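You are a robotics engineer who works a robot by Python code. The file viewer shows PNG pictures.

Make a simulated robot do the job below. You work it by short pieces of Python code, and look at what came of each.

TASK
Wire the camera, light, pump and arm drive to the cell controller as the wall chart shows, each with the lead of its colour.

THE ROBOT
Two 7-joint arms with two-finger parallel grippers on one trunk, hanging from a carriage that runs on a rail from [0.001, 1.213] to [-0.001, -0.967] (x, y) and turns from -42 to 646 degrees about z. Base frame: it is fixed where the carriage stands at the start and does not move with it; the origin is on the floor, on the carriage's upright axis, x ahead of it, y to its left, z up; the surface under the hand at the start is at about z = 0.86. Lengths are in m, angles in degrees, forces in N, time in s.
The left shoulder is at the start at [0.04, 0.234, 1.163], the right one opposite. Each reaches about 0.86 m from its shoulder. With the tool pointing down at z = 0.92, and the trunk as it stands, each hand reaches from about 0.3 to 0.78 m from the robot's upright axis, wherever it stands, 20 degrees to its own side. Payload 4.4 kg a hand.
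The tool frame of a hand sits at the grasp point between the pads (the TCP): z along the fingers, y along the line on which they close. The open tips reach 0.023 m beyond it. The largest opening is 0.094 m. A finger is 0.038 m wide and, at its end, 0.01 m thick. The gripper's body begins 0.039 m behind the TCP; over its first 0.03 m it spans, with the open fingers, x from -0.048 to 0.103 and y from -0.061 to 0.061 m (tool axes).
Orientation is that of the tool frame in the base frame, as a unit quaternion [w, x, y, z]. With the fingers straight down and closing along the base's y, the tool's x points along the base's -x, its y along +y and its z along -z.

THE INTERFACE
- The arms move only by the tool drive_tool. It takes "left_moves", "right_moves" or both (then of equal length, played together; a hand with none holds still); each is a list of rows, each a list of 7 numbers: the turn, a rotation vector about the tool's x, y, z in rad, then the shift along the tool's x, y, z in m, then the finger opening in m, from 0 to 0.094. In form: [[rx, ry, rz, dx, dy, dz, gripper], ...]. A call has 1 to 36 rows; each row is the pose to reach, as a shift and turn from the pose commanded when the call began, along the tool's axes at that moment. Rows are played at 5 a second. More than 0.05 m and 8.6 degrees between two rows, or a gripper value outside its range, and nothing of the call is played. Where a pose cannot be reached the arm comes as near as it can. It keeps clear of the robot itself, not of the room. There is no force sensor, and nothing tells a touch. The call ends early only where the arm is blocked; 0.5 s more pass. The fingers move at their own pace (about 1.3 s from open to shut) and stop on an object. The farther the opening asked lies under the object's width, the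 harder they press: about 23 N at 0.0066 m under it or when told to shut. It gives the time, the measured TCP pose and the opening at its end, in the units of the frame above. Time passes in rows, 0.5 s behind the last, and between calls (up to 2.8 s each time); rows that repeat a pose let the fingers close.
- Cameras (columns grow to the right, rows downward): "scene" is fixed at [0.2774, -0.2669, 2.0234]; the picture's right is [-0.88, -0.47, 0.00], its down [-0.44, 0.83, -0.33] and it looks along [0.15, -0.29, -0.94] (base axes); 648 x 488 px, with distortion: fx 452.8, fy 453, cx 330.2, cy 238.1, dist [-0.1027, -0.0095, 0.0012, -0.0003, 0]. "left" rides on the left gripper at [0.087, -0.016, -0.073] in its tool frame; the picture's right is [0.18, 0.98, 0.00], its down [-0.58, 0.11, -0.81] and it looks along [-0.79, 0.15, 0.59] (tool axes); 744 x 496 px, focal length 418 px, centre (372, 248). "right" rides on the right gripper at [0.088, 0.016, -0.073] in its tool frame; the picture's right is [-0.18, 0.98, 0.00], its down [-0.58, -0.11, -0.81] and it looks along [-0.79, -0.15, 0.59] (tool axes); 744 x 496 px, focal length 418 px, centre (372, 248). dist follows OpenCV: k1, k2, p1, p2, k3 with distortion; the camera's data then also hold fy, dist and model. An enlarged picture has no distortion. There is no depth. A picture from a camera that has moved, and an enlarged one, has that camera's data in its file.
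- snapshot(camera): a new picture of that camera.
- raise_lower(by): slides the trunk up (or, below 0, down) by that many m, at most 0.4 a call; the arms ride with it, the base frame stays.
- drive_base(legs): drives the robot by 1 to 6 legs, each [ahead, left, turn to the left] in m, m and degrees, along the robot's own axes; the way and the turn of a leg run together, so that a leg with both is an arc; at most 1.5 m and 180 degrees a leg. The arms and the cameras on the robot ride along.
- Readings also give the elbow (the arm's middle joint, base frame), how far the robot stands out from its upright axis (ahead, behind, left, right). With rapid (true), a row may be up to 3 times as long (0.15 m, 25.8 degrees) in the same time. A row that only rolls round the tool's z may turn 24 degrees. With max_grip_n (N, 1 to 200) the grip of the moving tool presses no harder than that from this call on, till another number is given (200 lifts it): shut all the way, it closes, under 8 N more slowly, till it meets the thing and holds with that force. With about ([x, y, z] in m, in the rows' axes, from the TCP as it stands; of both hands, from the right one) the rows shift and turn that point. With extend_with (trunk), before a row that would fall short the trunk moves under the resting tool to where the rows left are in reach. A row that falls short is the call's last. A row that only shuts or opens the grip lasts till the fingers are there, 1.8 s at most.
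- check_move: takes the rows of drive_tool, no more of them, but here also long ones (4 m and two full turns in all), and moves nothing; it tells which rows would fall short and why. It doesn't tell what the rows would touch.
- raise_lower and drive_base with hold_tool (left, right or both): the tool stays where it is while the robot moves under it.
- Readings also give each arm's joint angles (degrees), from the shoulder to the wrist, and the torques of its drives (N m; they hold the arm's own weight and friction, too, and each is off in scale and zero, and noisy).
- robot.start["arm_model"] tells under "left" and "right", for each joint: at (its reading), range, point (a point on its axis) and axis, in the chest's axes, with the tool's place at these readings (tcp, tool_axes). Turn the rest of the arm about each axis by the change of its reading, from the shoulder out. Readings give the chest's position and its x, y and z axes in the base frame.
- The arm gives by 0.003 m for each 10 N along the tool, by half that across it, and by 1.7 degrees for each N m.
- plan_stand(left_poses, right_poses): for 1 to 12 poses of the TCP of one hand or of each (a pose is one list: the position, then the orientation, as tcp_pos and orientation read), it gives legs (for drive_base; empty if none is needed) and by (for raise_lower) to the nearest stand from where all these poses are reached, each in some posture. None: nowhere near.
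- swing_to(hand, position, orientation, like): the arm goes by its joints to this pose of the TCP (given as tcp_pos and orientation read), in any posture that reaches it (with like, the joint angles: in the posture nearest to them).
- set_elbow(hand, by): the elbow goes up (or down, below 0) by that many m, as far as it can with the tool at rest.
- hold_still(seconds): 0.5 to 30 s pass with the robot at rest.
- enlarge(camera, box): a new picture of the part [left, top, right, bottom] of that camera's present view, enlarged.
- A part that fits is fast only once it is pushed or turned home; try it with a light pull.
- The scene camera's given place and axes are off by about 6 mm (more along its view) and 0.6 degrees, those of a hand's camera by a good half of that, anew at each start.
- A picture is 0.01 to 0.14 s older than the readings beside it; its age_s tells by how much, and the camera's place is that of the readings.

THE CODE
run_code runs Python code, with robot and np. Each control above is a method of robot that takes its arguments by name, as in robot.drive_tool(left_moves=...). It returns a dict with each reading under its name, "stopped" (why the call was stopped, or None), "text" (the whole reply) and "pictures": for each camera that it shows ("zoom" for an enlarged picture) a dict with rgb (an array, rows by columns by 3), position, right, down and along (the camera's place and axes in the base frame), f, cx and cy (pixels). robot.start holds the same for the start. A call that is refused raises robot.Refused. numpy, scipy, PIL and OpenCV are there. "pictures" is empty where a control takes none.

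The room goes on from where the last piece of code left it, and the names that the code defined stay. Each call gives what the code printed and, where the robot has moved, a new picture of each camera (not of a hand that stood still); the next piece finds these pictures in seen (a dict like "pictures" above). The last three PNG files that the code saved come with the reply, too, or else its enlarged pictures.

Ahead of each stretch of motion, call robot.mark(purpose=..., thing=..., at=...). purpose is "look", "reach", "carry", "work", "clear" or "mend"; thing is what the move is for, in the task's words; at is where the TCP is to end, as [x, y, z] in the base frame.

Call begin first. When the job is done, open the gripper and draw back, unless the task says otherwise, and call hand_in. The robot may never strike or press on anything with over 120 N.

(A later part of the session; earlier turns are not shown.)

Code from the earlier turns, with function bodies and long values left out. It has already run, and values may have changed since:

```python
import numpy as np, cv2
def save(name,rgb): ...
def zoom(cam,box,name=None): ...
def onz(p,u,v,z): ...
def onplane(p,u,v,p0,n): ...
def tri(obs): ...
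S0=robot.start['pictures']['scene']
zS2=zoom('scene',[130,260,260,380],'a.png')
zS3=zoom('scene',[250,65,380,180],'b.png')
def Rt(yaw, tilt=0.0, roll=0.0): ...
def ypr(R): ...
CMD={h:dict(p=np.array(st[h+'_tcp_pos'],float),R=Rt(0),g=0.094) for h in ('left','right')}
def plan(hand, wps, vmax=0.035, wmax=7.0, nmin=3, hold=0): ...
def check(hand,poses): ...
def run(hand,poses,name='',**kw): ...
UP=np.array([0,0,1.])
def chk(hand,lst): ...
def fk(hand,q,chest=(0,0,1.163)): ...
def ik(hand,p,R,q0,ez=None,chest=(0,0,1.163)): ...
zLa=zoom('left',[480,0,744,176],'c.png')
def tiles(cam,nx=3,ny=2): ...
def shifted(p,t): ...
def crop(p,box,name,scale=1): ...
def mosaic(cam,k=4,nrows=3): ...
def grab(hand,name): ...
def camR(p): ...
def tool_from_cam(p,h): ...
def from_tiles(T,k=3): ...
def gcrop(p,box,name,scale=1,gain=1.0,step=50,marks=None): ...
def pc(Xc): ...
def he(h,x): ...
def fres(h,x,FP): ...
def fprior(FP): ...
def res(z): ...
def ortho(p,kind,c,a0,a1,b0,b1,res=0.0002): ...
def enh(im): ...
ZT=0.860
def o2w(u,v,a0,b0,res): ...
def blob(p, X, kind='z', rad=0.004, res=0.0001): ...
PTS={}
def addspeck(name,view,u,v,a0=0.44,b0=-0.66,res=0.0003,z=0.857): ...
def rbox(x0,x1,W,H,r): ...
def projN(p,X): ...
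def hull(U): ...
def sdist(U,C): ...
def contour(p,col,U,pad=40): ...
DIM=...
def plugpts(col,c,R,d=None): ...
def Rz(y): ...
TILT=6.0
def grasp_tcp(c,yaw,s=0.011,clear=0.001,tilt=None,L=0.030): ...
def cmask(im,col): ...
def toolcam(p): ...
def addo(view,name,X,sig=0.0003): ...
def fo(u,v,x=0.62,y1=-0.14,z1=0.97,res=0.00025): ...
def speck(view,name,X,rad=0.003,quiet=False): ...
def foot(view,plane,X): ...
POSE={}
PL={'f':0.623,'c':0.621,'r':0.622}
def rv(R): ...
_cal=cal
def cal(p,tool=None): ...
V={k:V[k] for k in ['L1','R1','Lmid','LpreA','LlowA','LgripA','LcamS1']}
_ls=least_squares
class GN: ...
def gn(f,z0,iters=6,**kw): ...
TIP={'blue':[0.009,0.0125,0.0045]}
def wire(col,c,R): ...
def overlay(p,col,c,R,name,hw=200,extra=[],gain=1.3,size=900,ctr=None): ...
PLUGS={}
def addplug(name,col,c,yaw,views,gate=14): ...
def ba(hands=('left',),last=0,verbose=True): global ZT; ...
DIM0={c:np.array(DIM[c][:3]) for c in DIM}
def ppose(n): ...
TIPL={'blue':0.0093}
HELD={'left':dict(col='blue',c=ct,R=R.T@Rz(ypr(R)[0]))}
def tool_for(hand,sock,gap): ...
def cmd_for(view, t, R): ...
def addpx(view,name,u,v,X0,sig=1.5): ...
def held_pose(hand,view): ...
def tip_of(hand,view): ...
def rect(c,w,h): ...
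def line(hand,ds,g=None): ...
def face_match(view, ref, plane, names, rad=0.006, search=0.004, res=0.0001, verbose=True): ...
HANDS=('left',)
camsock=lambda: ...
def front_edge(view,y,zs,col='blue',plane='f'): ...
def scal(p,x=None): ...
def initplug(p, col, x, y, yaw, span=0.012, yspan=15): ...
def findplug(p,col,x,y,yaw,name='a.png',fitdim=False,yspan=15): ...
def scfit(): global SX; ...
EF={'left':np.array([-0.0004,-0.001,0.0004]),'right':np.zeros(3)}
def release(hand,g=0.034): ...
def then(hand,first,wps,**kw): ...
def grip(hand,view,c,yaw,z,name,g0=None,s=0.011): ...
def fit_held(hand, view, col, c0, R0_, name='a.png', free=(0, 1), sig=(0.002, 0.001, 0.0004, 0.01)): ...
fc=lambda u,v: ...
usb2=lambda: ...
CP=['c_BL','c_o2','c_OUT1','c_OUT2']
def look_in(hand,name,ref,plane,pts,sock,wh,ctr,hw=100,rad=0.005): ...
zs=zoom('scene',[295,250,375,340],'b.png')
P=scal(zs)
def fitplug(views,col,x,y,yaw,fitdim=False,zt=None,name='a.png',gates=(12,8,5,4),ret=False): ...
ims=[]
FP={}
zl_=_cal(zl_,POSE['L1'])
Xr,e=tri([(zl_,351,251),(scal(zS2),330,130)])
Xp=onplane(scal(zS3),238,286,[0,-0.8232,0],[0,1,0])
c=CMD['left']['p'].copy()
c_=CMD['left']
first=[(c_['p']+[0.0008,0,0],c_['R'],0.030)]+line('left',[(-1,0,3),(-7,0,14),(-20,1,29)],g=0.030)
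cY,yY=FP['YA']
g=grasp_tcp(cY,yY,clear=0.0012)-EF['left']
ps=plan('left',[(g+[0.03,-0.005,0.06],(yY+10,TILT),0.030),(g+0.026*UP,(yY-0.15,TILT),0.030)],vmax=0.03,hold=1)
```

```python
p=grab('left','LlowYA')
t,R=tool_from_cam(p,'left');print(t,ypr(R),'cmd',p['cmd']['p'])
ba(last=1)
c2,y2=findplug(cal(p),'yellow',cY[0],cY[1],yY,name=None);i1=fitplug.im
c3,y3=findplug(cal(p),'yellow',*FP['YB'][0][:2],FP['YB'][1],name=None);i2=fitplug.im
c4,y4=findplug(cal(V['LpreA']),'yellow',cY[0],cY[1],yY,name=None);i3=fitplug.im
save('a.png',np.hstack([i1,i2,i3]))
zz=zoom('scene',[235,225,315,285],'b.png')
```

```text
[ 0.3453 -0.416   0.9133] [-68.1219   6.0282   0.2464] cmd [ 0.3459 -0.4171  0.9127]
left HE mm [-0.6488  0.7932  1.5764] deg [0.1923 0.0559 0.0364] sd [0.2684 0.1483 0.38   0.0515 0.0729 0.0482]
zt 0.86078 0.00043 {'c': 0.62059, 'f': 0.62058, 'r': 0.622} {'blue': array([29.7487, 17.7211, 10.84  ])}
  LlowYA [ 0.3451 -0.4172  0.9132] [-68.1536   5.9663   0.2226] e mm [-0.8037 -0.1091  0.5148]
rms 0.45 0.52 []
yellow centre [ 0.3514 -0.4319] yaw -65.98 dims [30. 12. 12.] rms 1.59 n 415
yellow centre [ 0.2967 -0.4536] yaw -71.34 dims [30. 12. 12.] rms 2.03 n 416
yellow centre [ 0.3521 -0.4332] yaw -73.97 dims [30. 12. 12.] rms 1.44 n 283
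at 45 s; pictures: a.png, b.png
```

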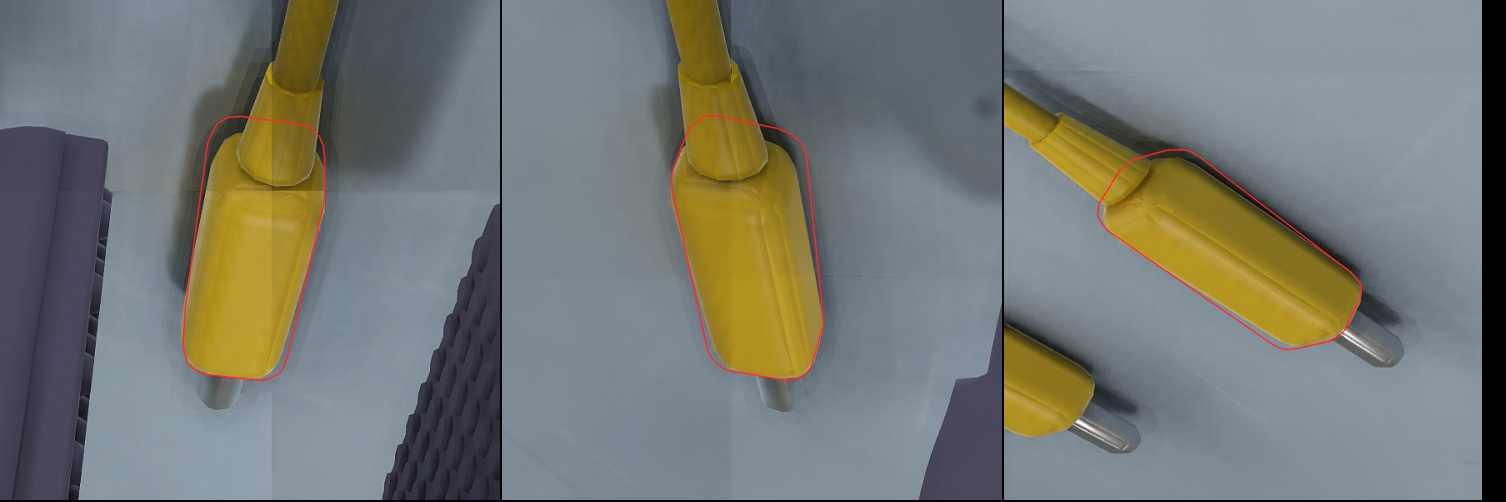

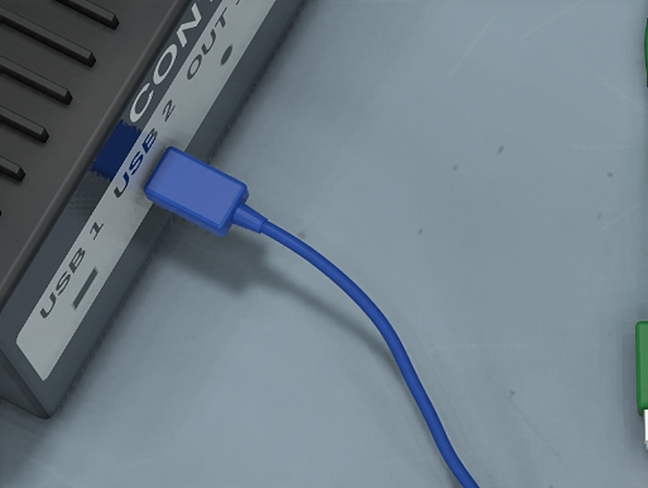

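```python
for rr in (0.003,0.0036,0.0042):
    DIM['yellow']=[0.030,0.0115,0.0115,rr]
    c2,y2=fitplug([cal(V['LlowYA']),cal(V['LpreA']),cal(V['LlowB'])],'yellow',0.3518,-0.4328,-68.2,fitdim=True,name=None,gates=(20,12,8,6))
    c2,y2=fitplug([cal(V['LlowYA'])],'yellow',0.3518,-0.4328,-68.2,fitdim=True,name=None,gates=(20,12,8,6))
    if rr==0.0036: i1=fitplug.im
    c3,y3=fitplug([cal(V['LlowYA'])],'yellow',0.2963,-0.4545,-68.4,fitdim=True,name=None,gates=(20,12,8,6))
    if rr==0.0036: i2=fitplug.im
save('a.png',np.hstack([i1,i2]))
z6=zoom('left',[130,60,254,184],'b.png')
```

```text
yellow centre [ 0.3523 -0.4335] yaw -67.88 dims [29.5835 11.6516 10.5593] rms 2.37 n 1083
yellow centre [ 0.3522 -0.4332] yaw -68.14 dims [29.0307 11.58   11.01  ] rms 1.03 n 620
yellow centre [ 0.2968 -0.4549] yaw -68.3 dims [28.9121 11.3349 11.2894] rms 0.75 n 686
yellow centre [ 0.3523 -0.4334] yaw -67.71 dims [30.7304 11.8009 10.4404] rms 2.11 n 1135
yellow centre [ 0.352  -0.4328] yaw -68.09 dims [29.65   11.661  11.5799] rms 0.73 n 621
yellow centre [ 0.2968 -0.4546] yaw -68.34 dims [29.4544 11.5459 11.7299] rms 0.51 n 688
yellow centre [ 0.3522 -0.4333] yaw -67.61 dims [31.7491 11.9592 10.6172] rms 1.89 n 1138
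yellow centre [ 0.3518 -0.4326] yaw -68.0 dims [30.3872 11.7795 12.    ] rms 0.77 n 622
yellow centre [ 0.2967 -0.4544] yaw -68.4 dims [30.0623 11.7887 12.1055] rms 0.59 n 688
at 45 s; pictures: a.png, b.png
```

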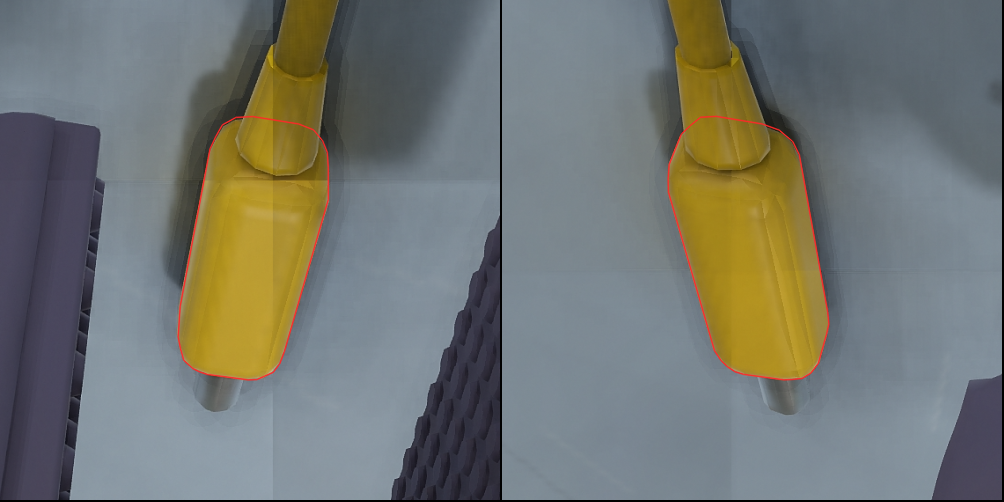

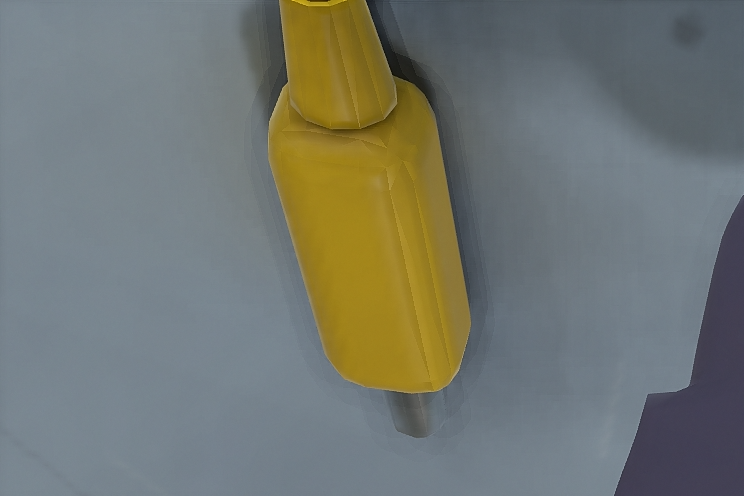

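```python
DIM['yellow']=[0.0297,0.0117,0.0118,0.0038];DIM['red']=list(DIM['yellow']);DIM0['yellow']=np.array(DIM['yellow'][:3]);DIM0['red']=DIM0['yellow'].copy()
TIP['yellow']=TIP['red']=[0.008,0.0055,0.0055];TIPL['yellow']=TIPL['red']=0.0095
r=grip('left','LlowYA',[0.352,-0.4328,0.866],-68.1,0.8856,'gripYA',g0=0.026)
```

```text
shift mm [  0.4315   0.4529 -27.1193] yaw -68.2584018651857
gripYA t 47.2 stopped None n 6 tcp [ 0.3447 -0.4183  0.887 ] err mm [-1.651  -1.6607  1.4   ] ypr [-68.1938   5.9118   0.2648] open 0.0112
   joints [72.4, 46.6, -94.4, 134.9, 66.9, -81.1, 21.3] tq [21.11, 1.64, 10.18, 3.15, -0.21, -0.02, -0.03] elbow [0.3061, -0.0781, 1.0787] chest [0.0006, -0.5645, 1.1657]
at 47 s; pictures: scene, left
```

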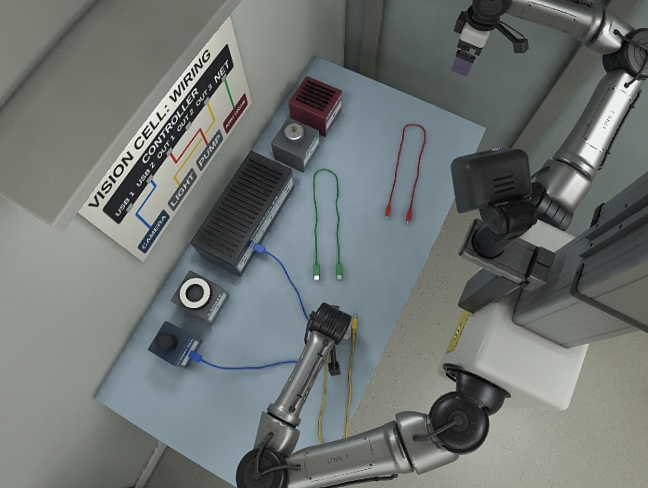

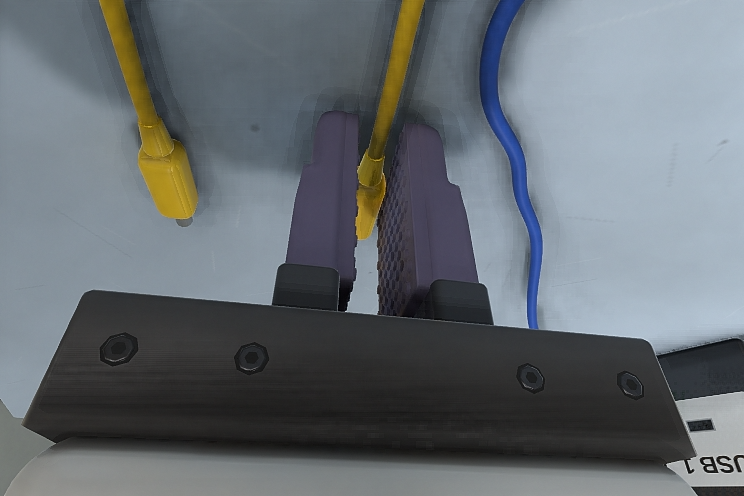

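```python
p=grab('left','LgripYA')
def addplug(name,col,c,yaw,views):
    d=PLUGS.setdefault(name,dict(col=col,x=np.array([c[0],c[1],np.radians(yaw)]),C={}))
    for v in views:
        P=cal(V[v]);cc,yy=fitplug([P],col,c[0],c[1],yaw,name=None,gates=(20,12,8,6),fitdim=False)
        U=projN(P,plugpts(col,cc,Rz(yy)));C=contour(P,col,U);C=C[np.abs(sdist(U,C))<6]
        Uc=projN(P,rbox(-0.035,-0.012,0.0095,0.0095,0.004)@Rz(yy).T+cc);C=C[sdist(Uc,C)>1]
        d['C'][v]=C[::max(1,len(C)//60)]
ba(last=2,verbose=False)
addplug('YB0','yellow',[0.2968,-0.4546],-68.3,['LlowYA','LgripYA'])
addplug('YA0','yellow',[0.352,-0.4328],-68.1,['LlowYA','LpreA'])
ba(last=2)
c,Rp=ppose('YA0');t,R=POSE['LgripYA'];ct=R.T@(c-t);print(ct)
ct[1]=-0.0004
HELD['left']=dict(col='yellow',c=ct,R=R.T@Rz(ypr(R)[0]))
overlay(toolcam(p),'yellow',HELD['left']['c'],HELD['left']['R'],'a.png',hw=250,ctr=(1480,800))
```

```text
yellow centre [ 0.2964 -0.4545] yaw -68.48 dims [29.7 11.7 11.8] rms 0.59 n 687
yellow centre [ 0.296  -0.4534] yaw -68.67 dims [29.7 11.7 11.8] rms 1.17 n 687
yellow centre [ 0.3516 -0.4326] yaw -68.12 dims [29.7 11.7 11.8] rms 0.7 n 621
yellow centre [ 0.3519 -0.4338] yaw -68.39 dims [29.7 11.7 11.8] rms 0.92 n 499
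left HE mm [-0.6961  0.8175  1.539 ] deg [0.1959 0.0847 0.0481] sd [0.2641 0.1452 0.3741 0.0497 0.0712 0.0477]
zt 0.86052 0.00042 {'c': 0.62063, 'f': 0.62064, 'r': 0.622} {'blue': array([29.7609, 17.7381, 10.8592]), 'yellow': array([29.896 , 11.7596, 11.8905])}
  LlowYA [ 0.3448 -0.4174  0.9136] [-68.2008   5.96     0.2101] e mm [-1.1055 -0.335   0.9061]
  LgripYA [ 0.3454 -0.4171  0.8868] [-68.1673   5.9523   0.1771] e mm [-0.9361 -0.4797  1.2056]
rms 0.45 0.48 []
[-0.0154 -0.0001  0.0221]
at 47 s; pictures: a.png
```

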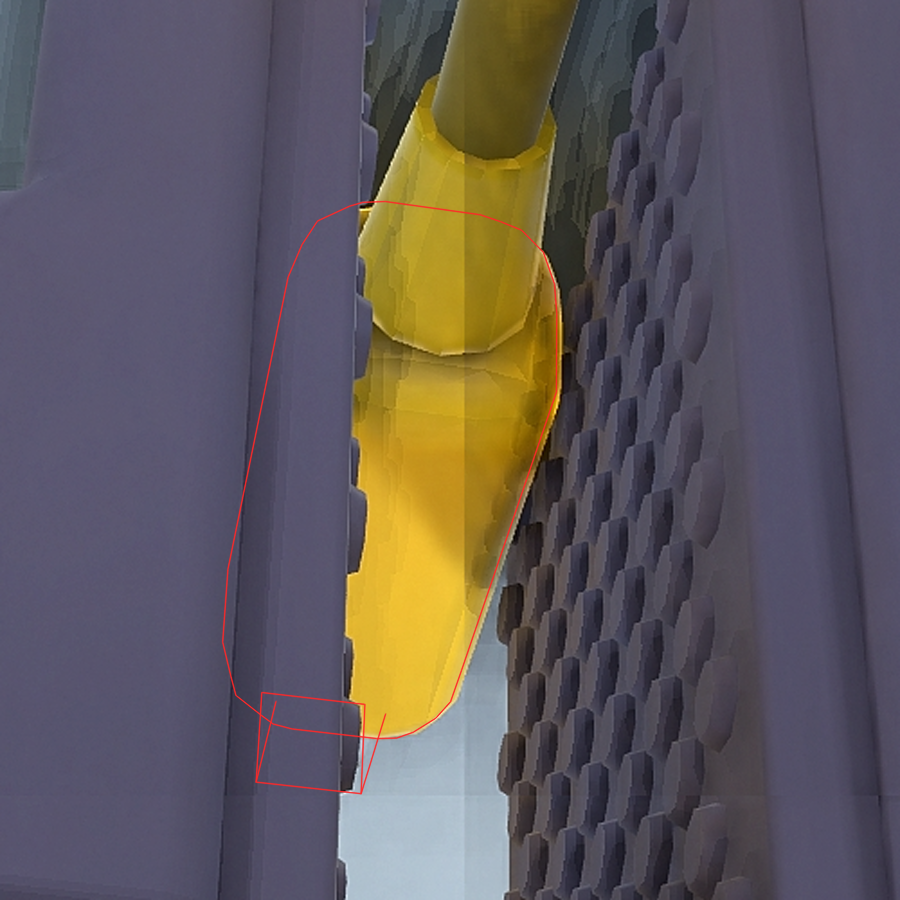

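```python
HELD['left']['c'][1]=-0.0002
sock=PTS['f_light'].copy();print(sock)
t,R=tool_for('left',sock,0.007);pc_=t-EF['left'];print(pc_,ypr(R))
robot.mark(purpose='carry',thing='yellow lead to the light',at=[float(x) for x in pc_+[0.016,0,0]])
c=CMD['left']['p']
ps=plan('left',[(c+[0.008,0.002,0.04],(-64,TILT),0.0),([0.52,-0.335,0.936],(-6,TILT),0.0),(pc_,(-0.1,6.0,0.0),0.0)],vmax=0.025,hold=1)
print(len(ps),check('left',ps))
r=run('left',ps,'lightS')
```

```text
[ 0.6206 -0.3279  0.9066]
[ 0.5718 -0.327   0.9268] [-0.      5.9523  0.1771]
19 every row is in reach
lightS t 51.1 stopped None n 19 tcp [ 0.5718 -0.3275  0.927 ] err mm [-0.0271 -0.5038  0.1914] ypr [-0.1086  5.8448  0.1202] open 0.0112
   joints [79.0, 43.6, -85.5, 95.0, 77.2, -84.1, 51.4] tq [29.22, 0.73, 13.24, 1.32, -0.27, 0.12, -0.01] elbow [0.3258, -0.0902, 1.1075] chest [-0.0003, -0.5639, 1.1614]
at 51 s; pictures: scene, left
```

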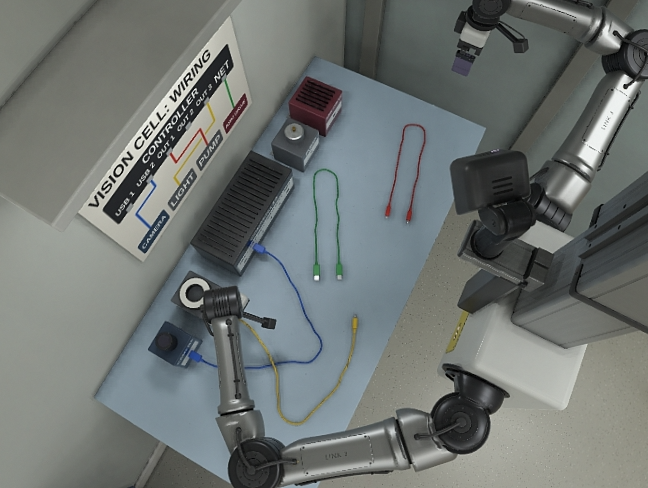

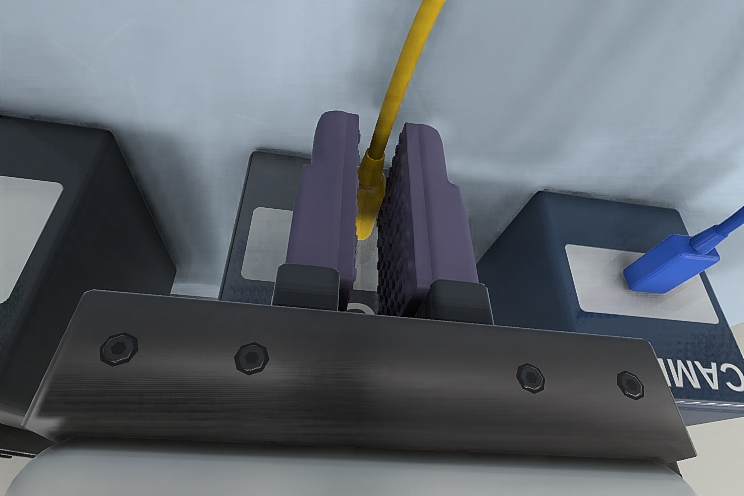

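```python
p=grab('left','LlightS')
face_match('LlightS','LcamS1','f',['f_lTL','f_lBL'],rad=0.003)
face_match('LlightS','LpreA','f',['f_lTR','f_lBR'],rad=0.003)
face_match('LlightS','LcamS1','f',['f_cBR'],rad=0.003)
face_match('LlightS','LusbS','c',['c_BL'],rad=0.004)
ba(last=1)
print('diff mm',(PTS['f_light']-tip_of('left','LlightS'))*1000)
def circ(c,r): return np.array([c+[0,r*np.cos(a),r*np.sin(a)] for a in np.linspace(0,2*np.pi,33)])
overlay(cal(p),'yellow',*held_pose('left','LlightS'),'a.png',hw=120,extra=[circ(PTS['f_light'],0.0039)],ctr=(1450,980),size=900)
a=ortho(cal(p),'x',PL['f'],-0.48,-0.20,0.85,0.97,0.00025)[::-1,::-1]
save('b.png',np.clip(a.astype(float)*1.2,0,255))
```

```text
f_lTL 0.54 [ 0.  -4.  -1.4]
f_lBL 0.24 [ 0.   1.5 -0.7]
f_lTR 0.99 [0.  0.5 1.4]
f_lBR 0.99 [0.  0.6 1.7]
f_cBR 0.98 [0.  0.1 1.4]
c_BL 0.99 [0.  0.1 1.6]
left HE mm [-0.706   0.7943  1.5669] deg [0.1835 0.0796 0.0464] sd [0.2547 0.141  0.3694 0.0476 0.0696 0.0469]
zt 0.86061 0.00041 {'c': 0.62043, 'f': 0.62065, 'r': 0.622} {'blue': array([29.7566, 17.7326, 10.8496]), 'yellow': array([29.8802, 11.7502, 11.884 ])}
  LlightS [ 0.5717 -0.3271  0.9274] [-0.0877  5.9121  0.1074] e mm [-0.1729 -0.0973  0.5847]
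rms 0.45 0.49 []
diff mm [ 6.9003 -0.5602 -0.4107]
at 51 s; pictures: a.png, b.png
```

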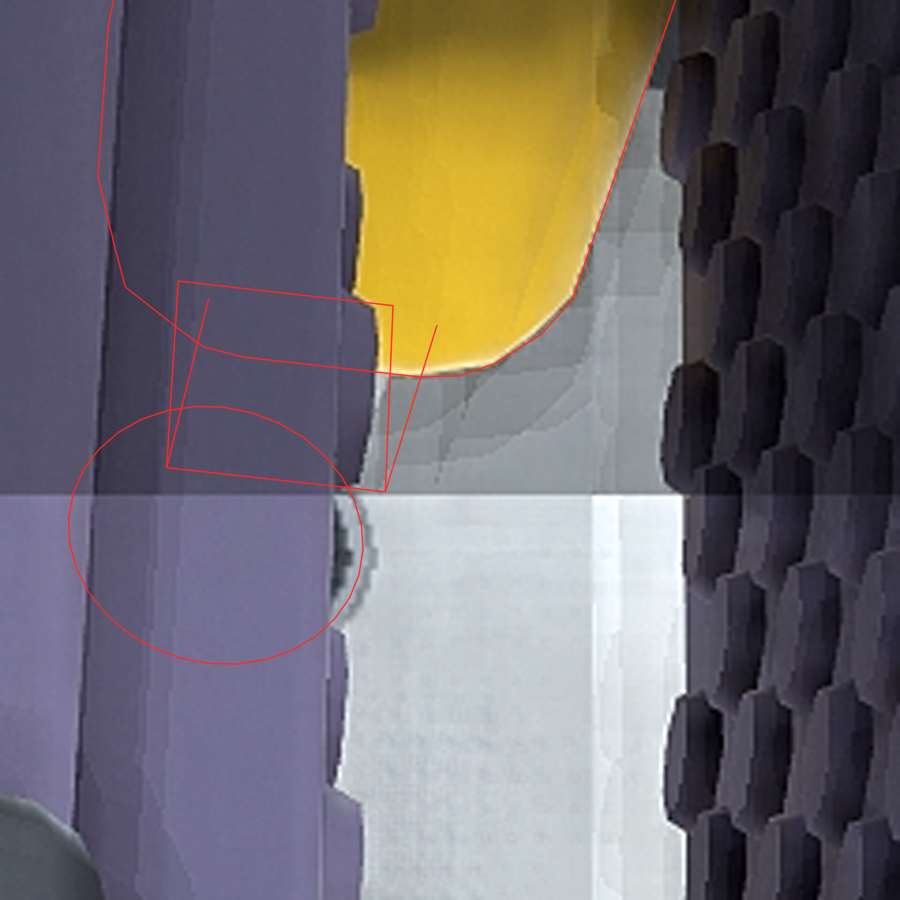

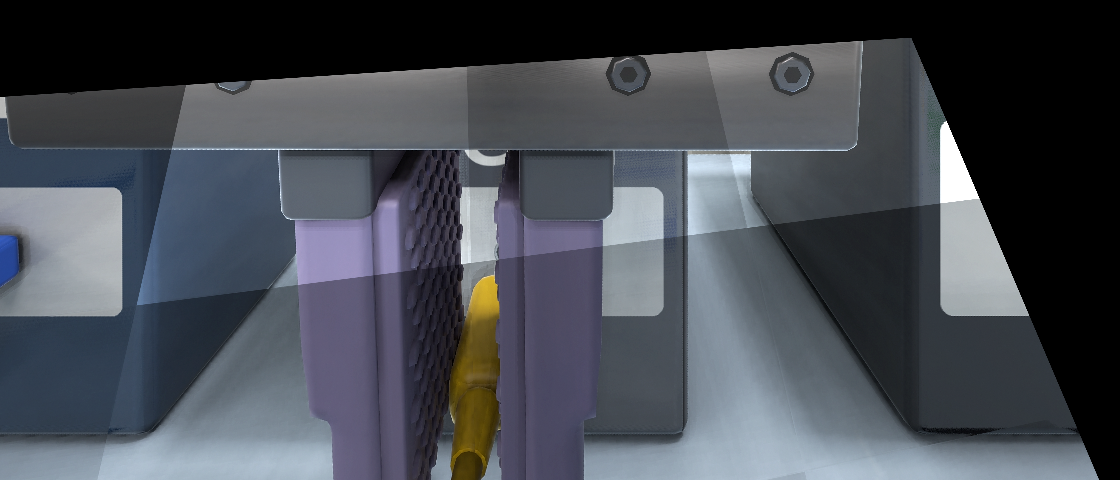

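```python
robot.mark(purpose='work',thing='yellow plug into the light',at=[0.587,-0.328,0.927])
ps=line('left',[(1.5,-0.2,0),(4,-0.2,0),(7,-0.3,-0.1),(10,-0.4,-0.3),(13,-0.5,-0.5),(14.5,-0.5,-0.6)])
r=run('left',ps,'lightI1')
```

```text
lightI1 t 52.6 stopped None n 6 tcp [ 0.5814 -0.3276  0.9287] err mm [-4.9271 -0.1038  2.4914] ypr [-0.2231  5.7303  0.1259] open 0.0112
   joints [79.1, 42.2, -85.2, 92.0, 77.4, -84.1, 49.7] tq [29.53, -0.54, 13.19, -1.7, -1.04, 0.63, -0.06] elbow [0.3333, -0.1007, 1.1061] chest [-0.0014, -0.5639, 1.1623]
at 53 s; pictures: scene, left
```

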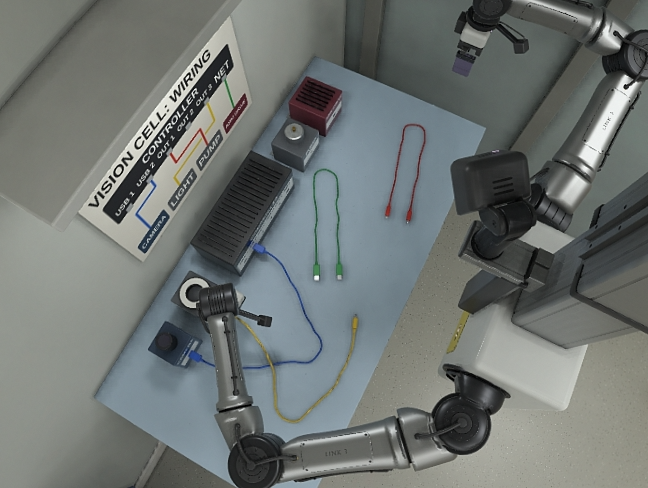

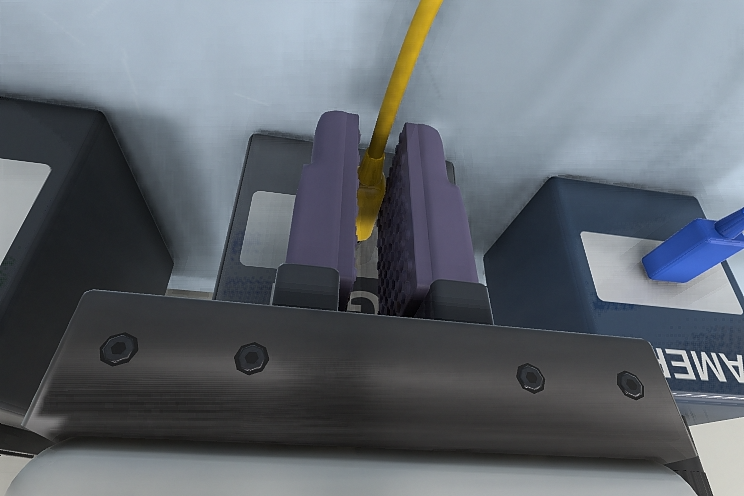

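```python
def look_in(hand,name,ref,groups,sock,shape,ctr,hw=100,rad=0.004):
    p=grab(hand,name);p['touch']=True
    for plane,pts in groups: face_match(name,ref,plane,pts,rad=rad)
    ba(hands=HANDS,last=1)
    s=sock() if callable(sock) else sock
    try: fe=front_edge(name,s[1]+(0.003 if hand=='left' else -0.003),s[2],HELD[hand]['col'],groups[0][0])
    except Exception as e: fe=None
    print('tip',tip_of(hand,name),'sock-tip mm',(s-tip_of(hand,name))*1000,'front edge',fe)
    a=overlay(cal(p),HELD[hand]['col'],*held_pose(hand,name),None,hw=hw,extra=[rect(s,*shape) if len(shape)==2 else circ(s,shape[0])],ctr=ctr,size=700)
    b=gcrop(p,[ctr[0]-hw,ctr[1]-hw,ctr[0]+hw,ctr[1]+hw],None,scale=700/(2*hw),gain=1.5)
    save('a.png',np.hstack([a,b]))
def front_edge(view,y,zs,col='blue',plane='f'):
    im=ortho(cal(V[view]),'x',PL[plane],y-0.0007,y+0.0007,zs-0.006,zs+0.012,0.00002);m=cmask(im,col).mean(1)>0.5
    return -6+np.nonzero(m)[0].max()*0.02
LG=[('f',['f_lTR','f_lBR','f_cBR']),('c',['c_BL'])]
look_in('left','LlightI1','LlightS',LG,lambda:PTS['f_light'],(0.0039,),(1450,960))
```

```text
f_lTR 0.97 [ 0.  -0.9  0.2]
f_lBR 0.99 [ 0.  -0.9  0.2]
f_cBR 0.91 [ 0.  -1.2  0.5]
c_BL 1.0 [ 0.  -0.9  0. ]
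left HE mm [-0.7351  0.8012  1.5919] deg [0.1866 0.0804 0.047 ] sd [0.2522 0.1397 0.3681 0.0468 0.0692 0.0466]
zt 0.86062 0.00041 {'c': 0.62038, 'f': 0.62067, 'r': 0.622} {'blue': array([29.7565, 17.7324, 10.8483]), 'yellow': array([29.8772, 11.7483, 11.8832])}
  LlightI1 [ 0.5823 -0.3276  0.9276] [-0.1803  5.7262  0.1714] e mm [-3.9898 -0.0699  1.4339]
rms 0.44 0.49 []
tip [ 0.6243 -0.3278  0.9071] sock-tip mm [-3.6944 -0.0857 -0.5128] front edge 1.54
at 53 s; pictures: a.png
```

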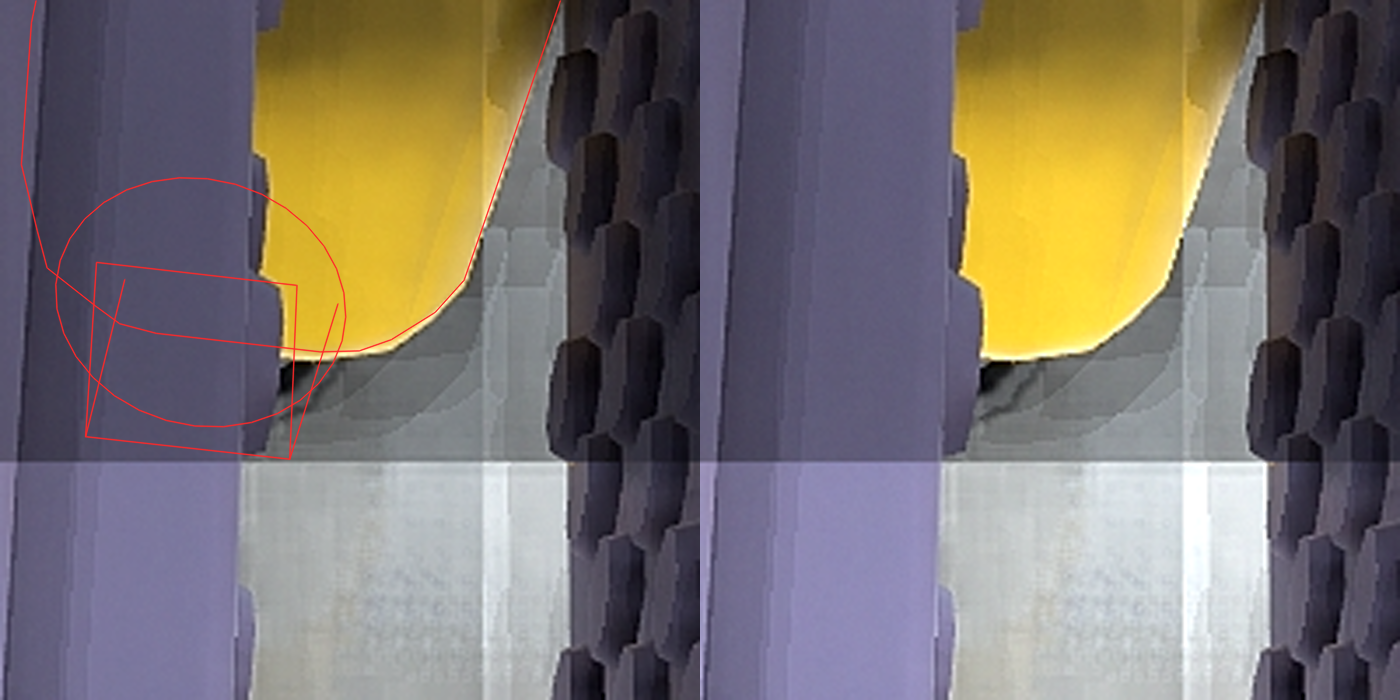

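```python
ps=line('left',[(2.5,0,0),(5,0,-0.1),(7.3,0,-0.3),(9.2,0,-0.4)])
r=run('left',ps,'lightI2')
```

```text
lightI2 t 53.6 stopped None n 4 tcp [ 0.5853 -0.3286  0.9289] err mm [-10.2271  -1.1038   3.0914] ypr [-0.1044  5.0436  0.234 ] open 0.0112
   joints [79.3, 41.2, -85.0, 89.9, 77.9, -84.5, 48.5] tq [31.13, 0.55, 13.36, -4.08, -2.26, 1.66, -0.13] elbow [0.3365, -0.1048, 1.1098] chest [-0.0037, -0.5635, 1.1615]
at 54 s; pictures: scene, left
```

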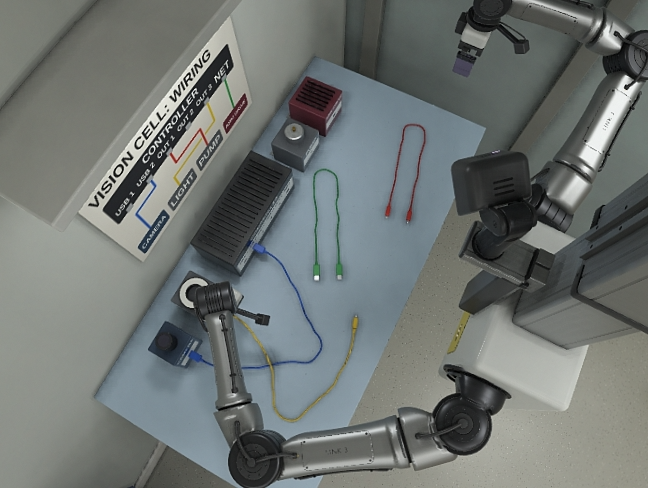

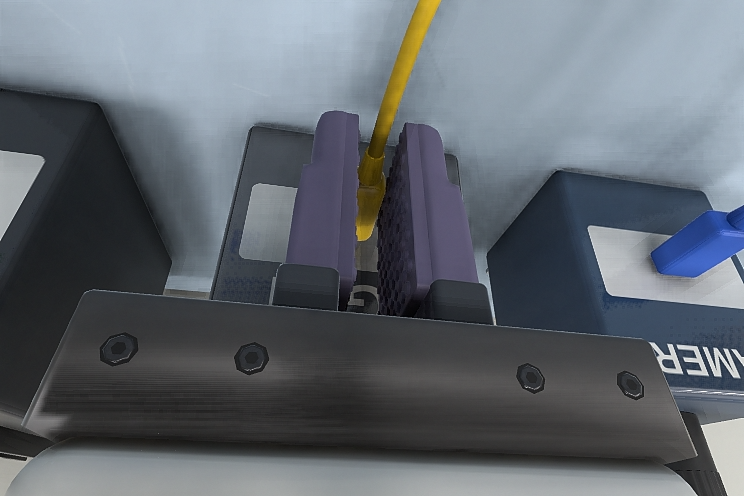

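```python
look_in('left','LlightI2','LlightI1',LG,lambda:PTS['f_light'],(0.0039,),(1450,960))
```

```text
f_lTR 0.91 [0.  0.3 0.6]
f_lBR 0.99 [0.  0.3 0.8]
f_cBR 0.99 [ 0.  -0.9  0.7]
c_BL 0.99 [0. 1. 1.]
left HE mm [-0.7381  0.7948  1.5991] deg [0.1827 0.0798 0.0467] sd [0.2506 0.1389 0.3673 0.0463 0.0691 0.0465]
zt 0.86062 0.00041 {'c': 0.62041, 'f': 0.62067, 'r': 0.622} {'blue': array([29.7571, 17.7326, 10.8482]), 'yellow': array([29.8775, 11.7488, 11.882 ])}
  LlightI2 [ 0.5874 -0.3278  0.9279] [-0.1514  5.128   0.2405] e mm [-8.1628 -0.3195  2.1367]
rms 0.43 0.49 []
tip [ 0.6291 -0.328   0.907 ] sock-tip mm [-8.501   0.1075 -0.3771] front edge 4.4
at 54 s; pictures: a.png
```

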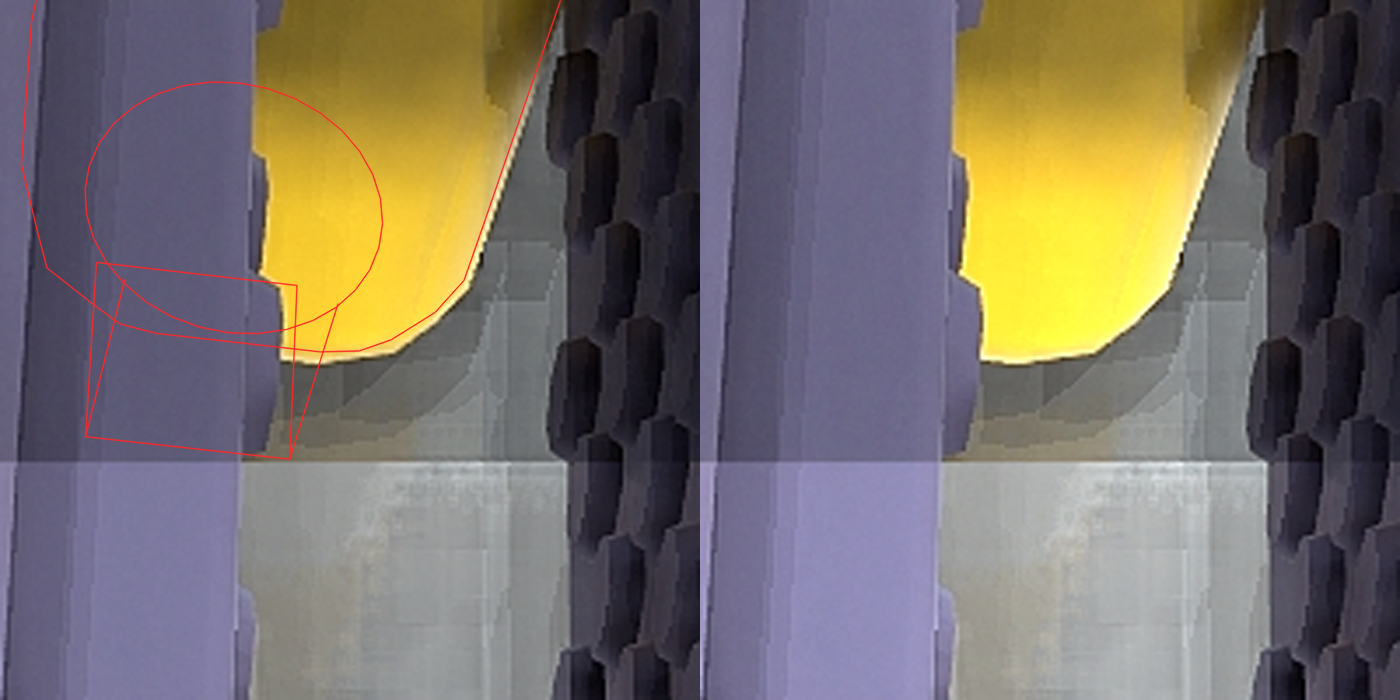

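```python
ps=line('left',[(-3.5,0.1,0.4),(-7.5,0.3,0.9),(-10.4,0.4,1.1)])
r=run('left',ps,'lightP')
```

```text
lightP t 54.7 stopped None n 3 tcp [ 0.5848 -0.3286  0.9284] err mm [-0.3271 -1.5038  1.4914] ypr [-0.2169  5.9589  0.2407] open 0.0112
   joints [79.5, 42.0, -86.2, 91.5, 77.5, -83.3, 49.6] tq [30.85, 1.53, 12.64, 3.39, 0.34, -0.34, 0.04] elbow [0.3294, -0.1006, 1.1117] chest [0.0006, -0.5635, 1.162]
at 55 s; pictures: scene
```

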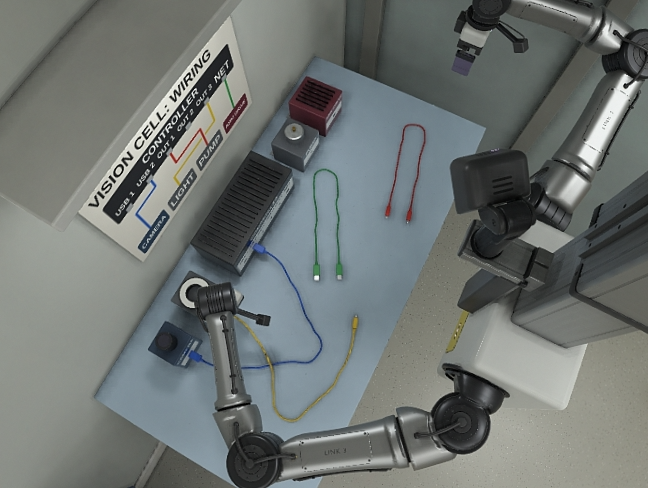

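```python
look_in('left','LlightP','LlightI2',LG,lambda:PTS['f_light'],(0.0039,),(1450,960))
midR=np.array([0.44,-0.70,1.05])
for ez in (1.1,1.15,1.2): print(ik('right',midR,Rt(45,3),np.array([80,30,-90,100,85,-85,10.]),ez,chest=(0,-0.564,1.163)))
ps=plan('right',[(midR,(45,3),0.06)]);print(len(ps),check('right',ps))
```

```text
f_lTR 0.92 [ 0.   0.  -0.1]
f_lBR 0.99 [0.  0.1 0. ]
f_cBR 0.99 [ 0.  -0.4  0.2]
c_BL 1.0 [0.  0.1 0. ]
left HE mm [-0.7574  0.8019  1.6145] deg [0.1858 0.0809 0.048 ] sd [0.2494 0.1384 0.3666 0.0459 0.0689 0.0464]
zt 0.86063 0.0004 {'c': 0.62037, 'f': 0.62067, 'r': 0.622} {'blue': array([29.7552, 17.7315, 10.8474]), 'yellow': array([29.8752, 11.7474, 11.8815])}
  LlightP [ 0.5868 -0.3278  0.9275] [-0.1853  6.0499  0.1605] e mm [ 1.6729 -0.6586  0.5485]
rms 0.43 0.49 []
tip [ 0.6289 -0.328   0.9072] sock-tip mm [-8.2712  0.0877 -0.5661] front edge 4.279999999999999
(array([  76.,   37.,  -64.,  120.,   87., -108.,   34.]), 0.0, array([ 0.3498, -1.0016,  1.1   ]))
(array([ 86.,  40., -77., 120.,  91., -98.,  35.]), 0.0, array([ 0.3468, -1.015 ,  1.15  ]))
(array([ 97.,  41., -90., 120.,  95., -89.,  34.]), 0.0, array([ 0.3416, -1.0195,  1.2   ]))
18 every row is in reach
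at 55 s; pictures: scene, a.png
```

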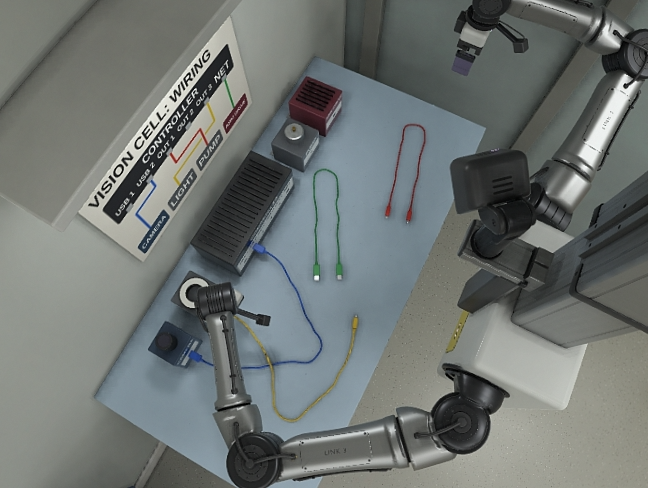

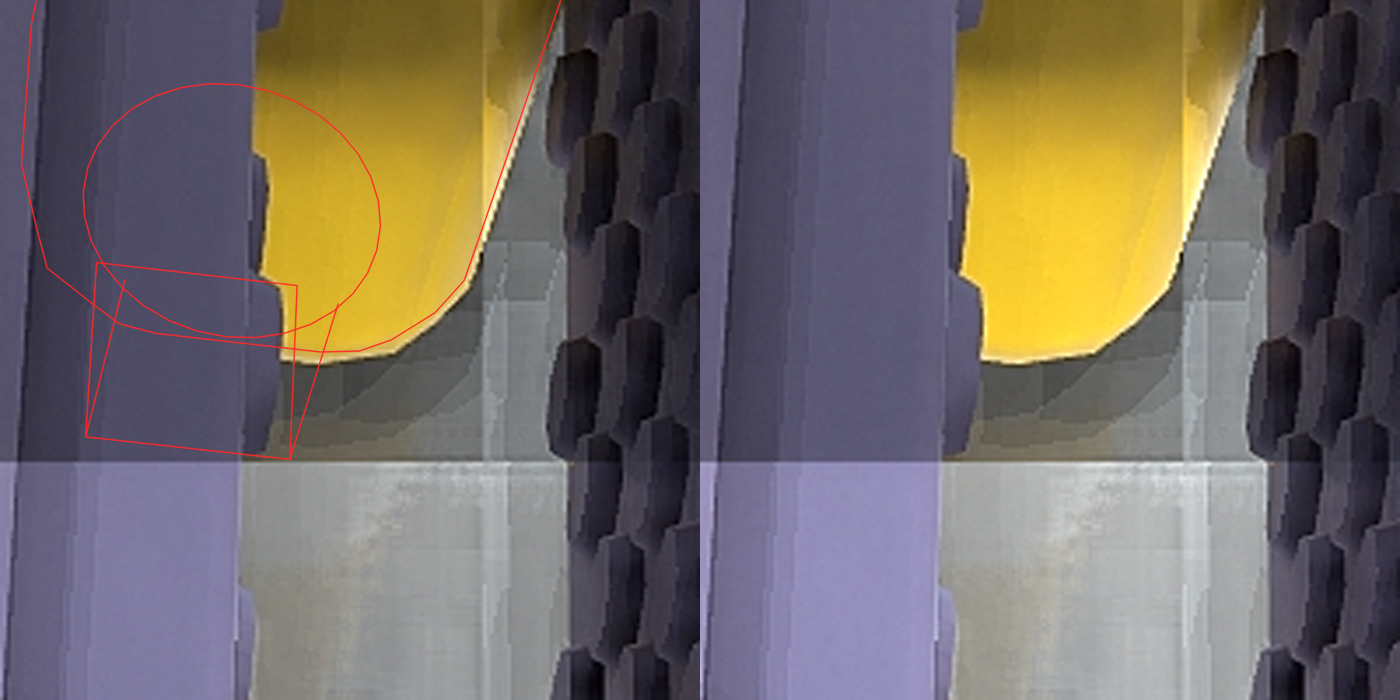

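```python
c_=CMD['left'];wait=np.array([0.50,-0.335,1.0])
robot.mark(purpose='clear',thing='yellow plug in the light',at=[float(x) for x in wait])
first=[(c_['p']+[0.0008,0,0],c_['R'],0.028)]
ps=then('left',first,[(c_['p']+[-0.012,0,0.022],(0,TILT),0.028),(wait,(-15,TILT),0.030)],vmax=0.022)
r=run('left',ps,'relYA')
print(chk('right',[(midR,(45,3)),([0.47,-0.57,0.96],(119,6)),([0.458,-0.553,0.886],(119,6)),([0.47,-0.6,0.95],(100,6)),([0.52,-0.96,0.94],(0,6)),([0.6,-0.967,0.927],(0,6)),([0.5,-0.8,0.97],(60,6)),([0.42,-0.62,0.886],(119,6)),([0.5,-0.68,0.95],(20,6)),([0.6,-0.69,0.927],(0,6))]))
```

```text
relYA t 58.1 stopped None n 10 tcp [ 0.4987 -0.3351  1.0017] err mm [-1.3 -0.1  1.7] ypr [-15.0816   6.1437  -0.1119] open 0.0351
   joints [83.8, 50.4, -82.0, 112.5, 83.2, -90.2, 46.4] tq [24.82, 1.07, 12.28, -0.24, -0.09, -0.1, 0.08] elbow [0.3007, -0.0581, 1.1378] chest [0.0003, -0.5648, 1.1622]
right hand would fall short: row 2, 3, 4, 5, 8, 9, 10 (row 2: joint 1, 2 at its end (1 is at the shoulder); short by 0.124 m and 56.0 degrees; another posture of the arm reaches the last pose; with extend_with the robot looks for a place from which the rows are in reach)
at 58 s; pictures: scene, left
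```

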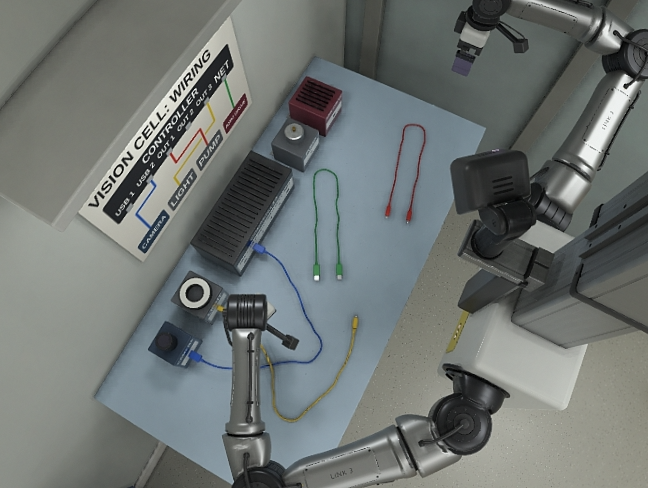

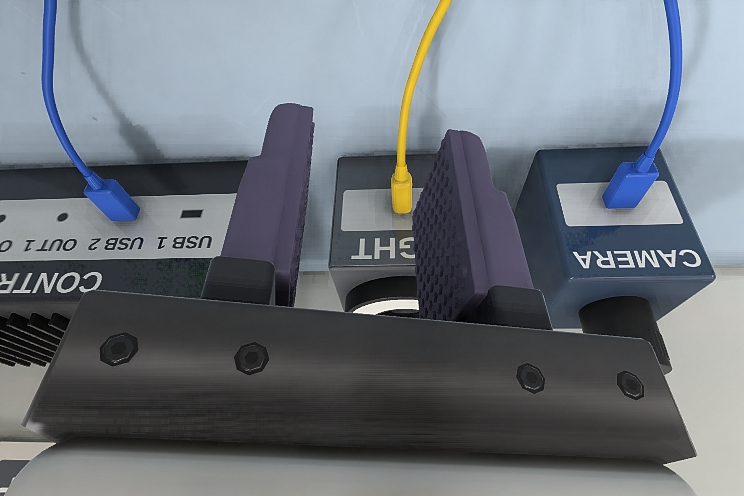

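```python
_plan=plan
def plan(hand,wps,**kw):
    ps=_plan(hand,wps,**kw);g=float(wps[-1][2])
    return [(p,R,g) for p,R,_ in ps]
q0=np.array(r['right_joint angles']);print(q0)
q1,_,el=ik('right',midR,Rt(45,3),np.array([80,30,-90,100,85,-85,10.]),1.17,chest=(0,-0.564,1.163));print(q1,el)
for a in np.linspace(0,1,9):
    P_,R_,pts=fk('right',q0+(q1-q0)*a,np.array((0,-0.564,1.163)));print(round(a,2),P_,ypr(R_).round(0),pts[3])
grab('left','Lwait');
```

```text
[ 20.1 120.   -4.9 109.5 122.4 -95.8  14.5]
[ 91.  40. -82. 120.  93. -94.  34.] [ 0.3449 -1.0179  1.17  ]
0.0 [ 0.3242 -1.0691  1.2348] [-0. -0. -0.] [ 0.0057 -1.124   1.3473]
0.12 [ 0.3272 -1.0792  1.1793] [-1.  0.  7.] [ 0.008  -1.153   1.2832]
0.25 [ 0.3446 -1.0631  1.1267] [ 0.  0. 13.] [ 0.0304 -1.1694  1.2219]
0.38 [ 0.3715 -1.0239  1.0846] [ 5.  1. 17.] [ 0.0705 -1.1729  1.1699]
0.5 [ 0.4009 -0.9667  1.0574] [11.  1. 19.] [ 0.124  -1.1634  1.1329]
0.62 [ 0.4256 -0.8982  1.0448] [20.  3. 19.] [ 0.1848 -1.1417  1.1144]
0.75 [ 0.4407 -0.8255  1.0436] [29.  4. 15.] [ 0.2465 -1.1088  1.1159]
0.88 [ 0.4444 -0.7557  1.0483] [38.  4.  9.] [ 0.3024 -1.0661  1.1363]
1.0 [ 0.4384 -0.6948  1.0539] [46.  4.  0.] [ 0.3467 -1.0153  1.1727]
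at 58 s; pictures: 444_zoom.png, 445_zoom.png, 446_zoom.png
```

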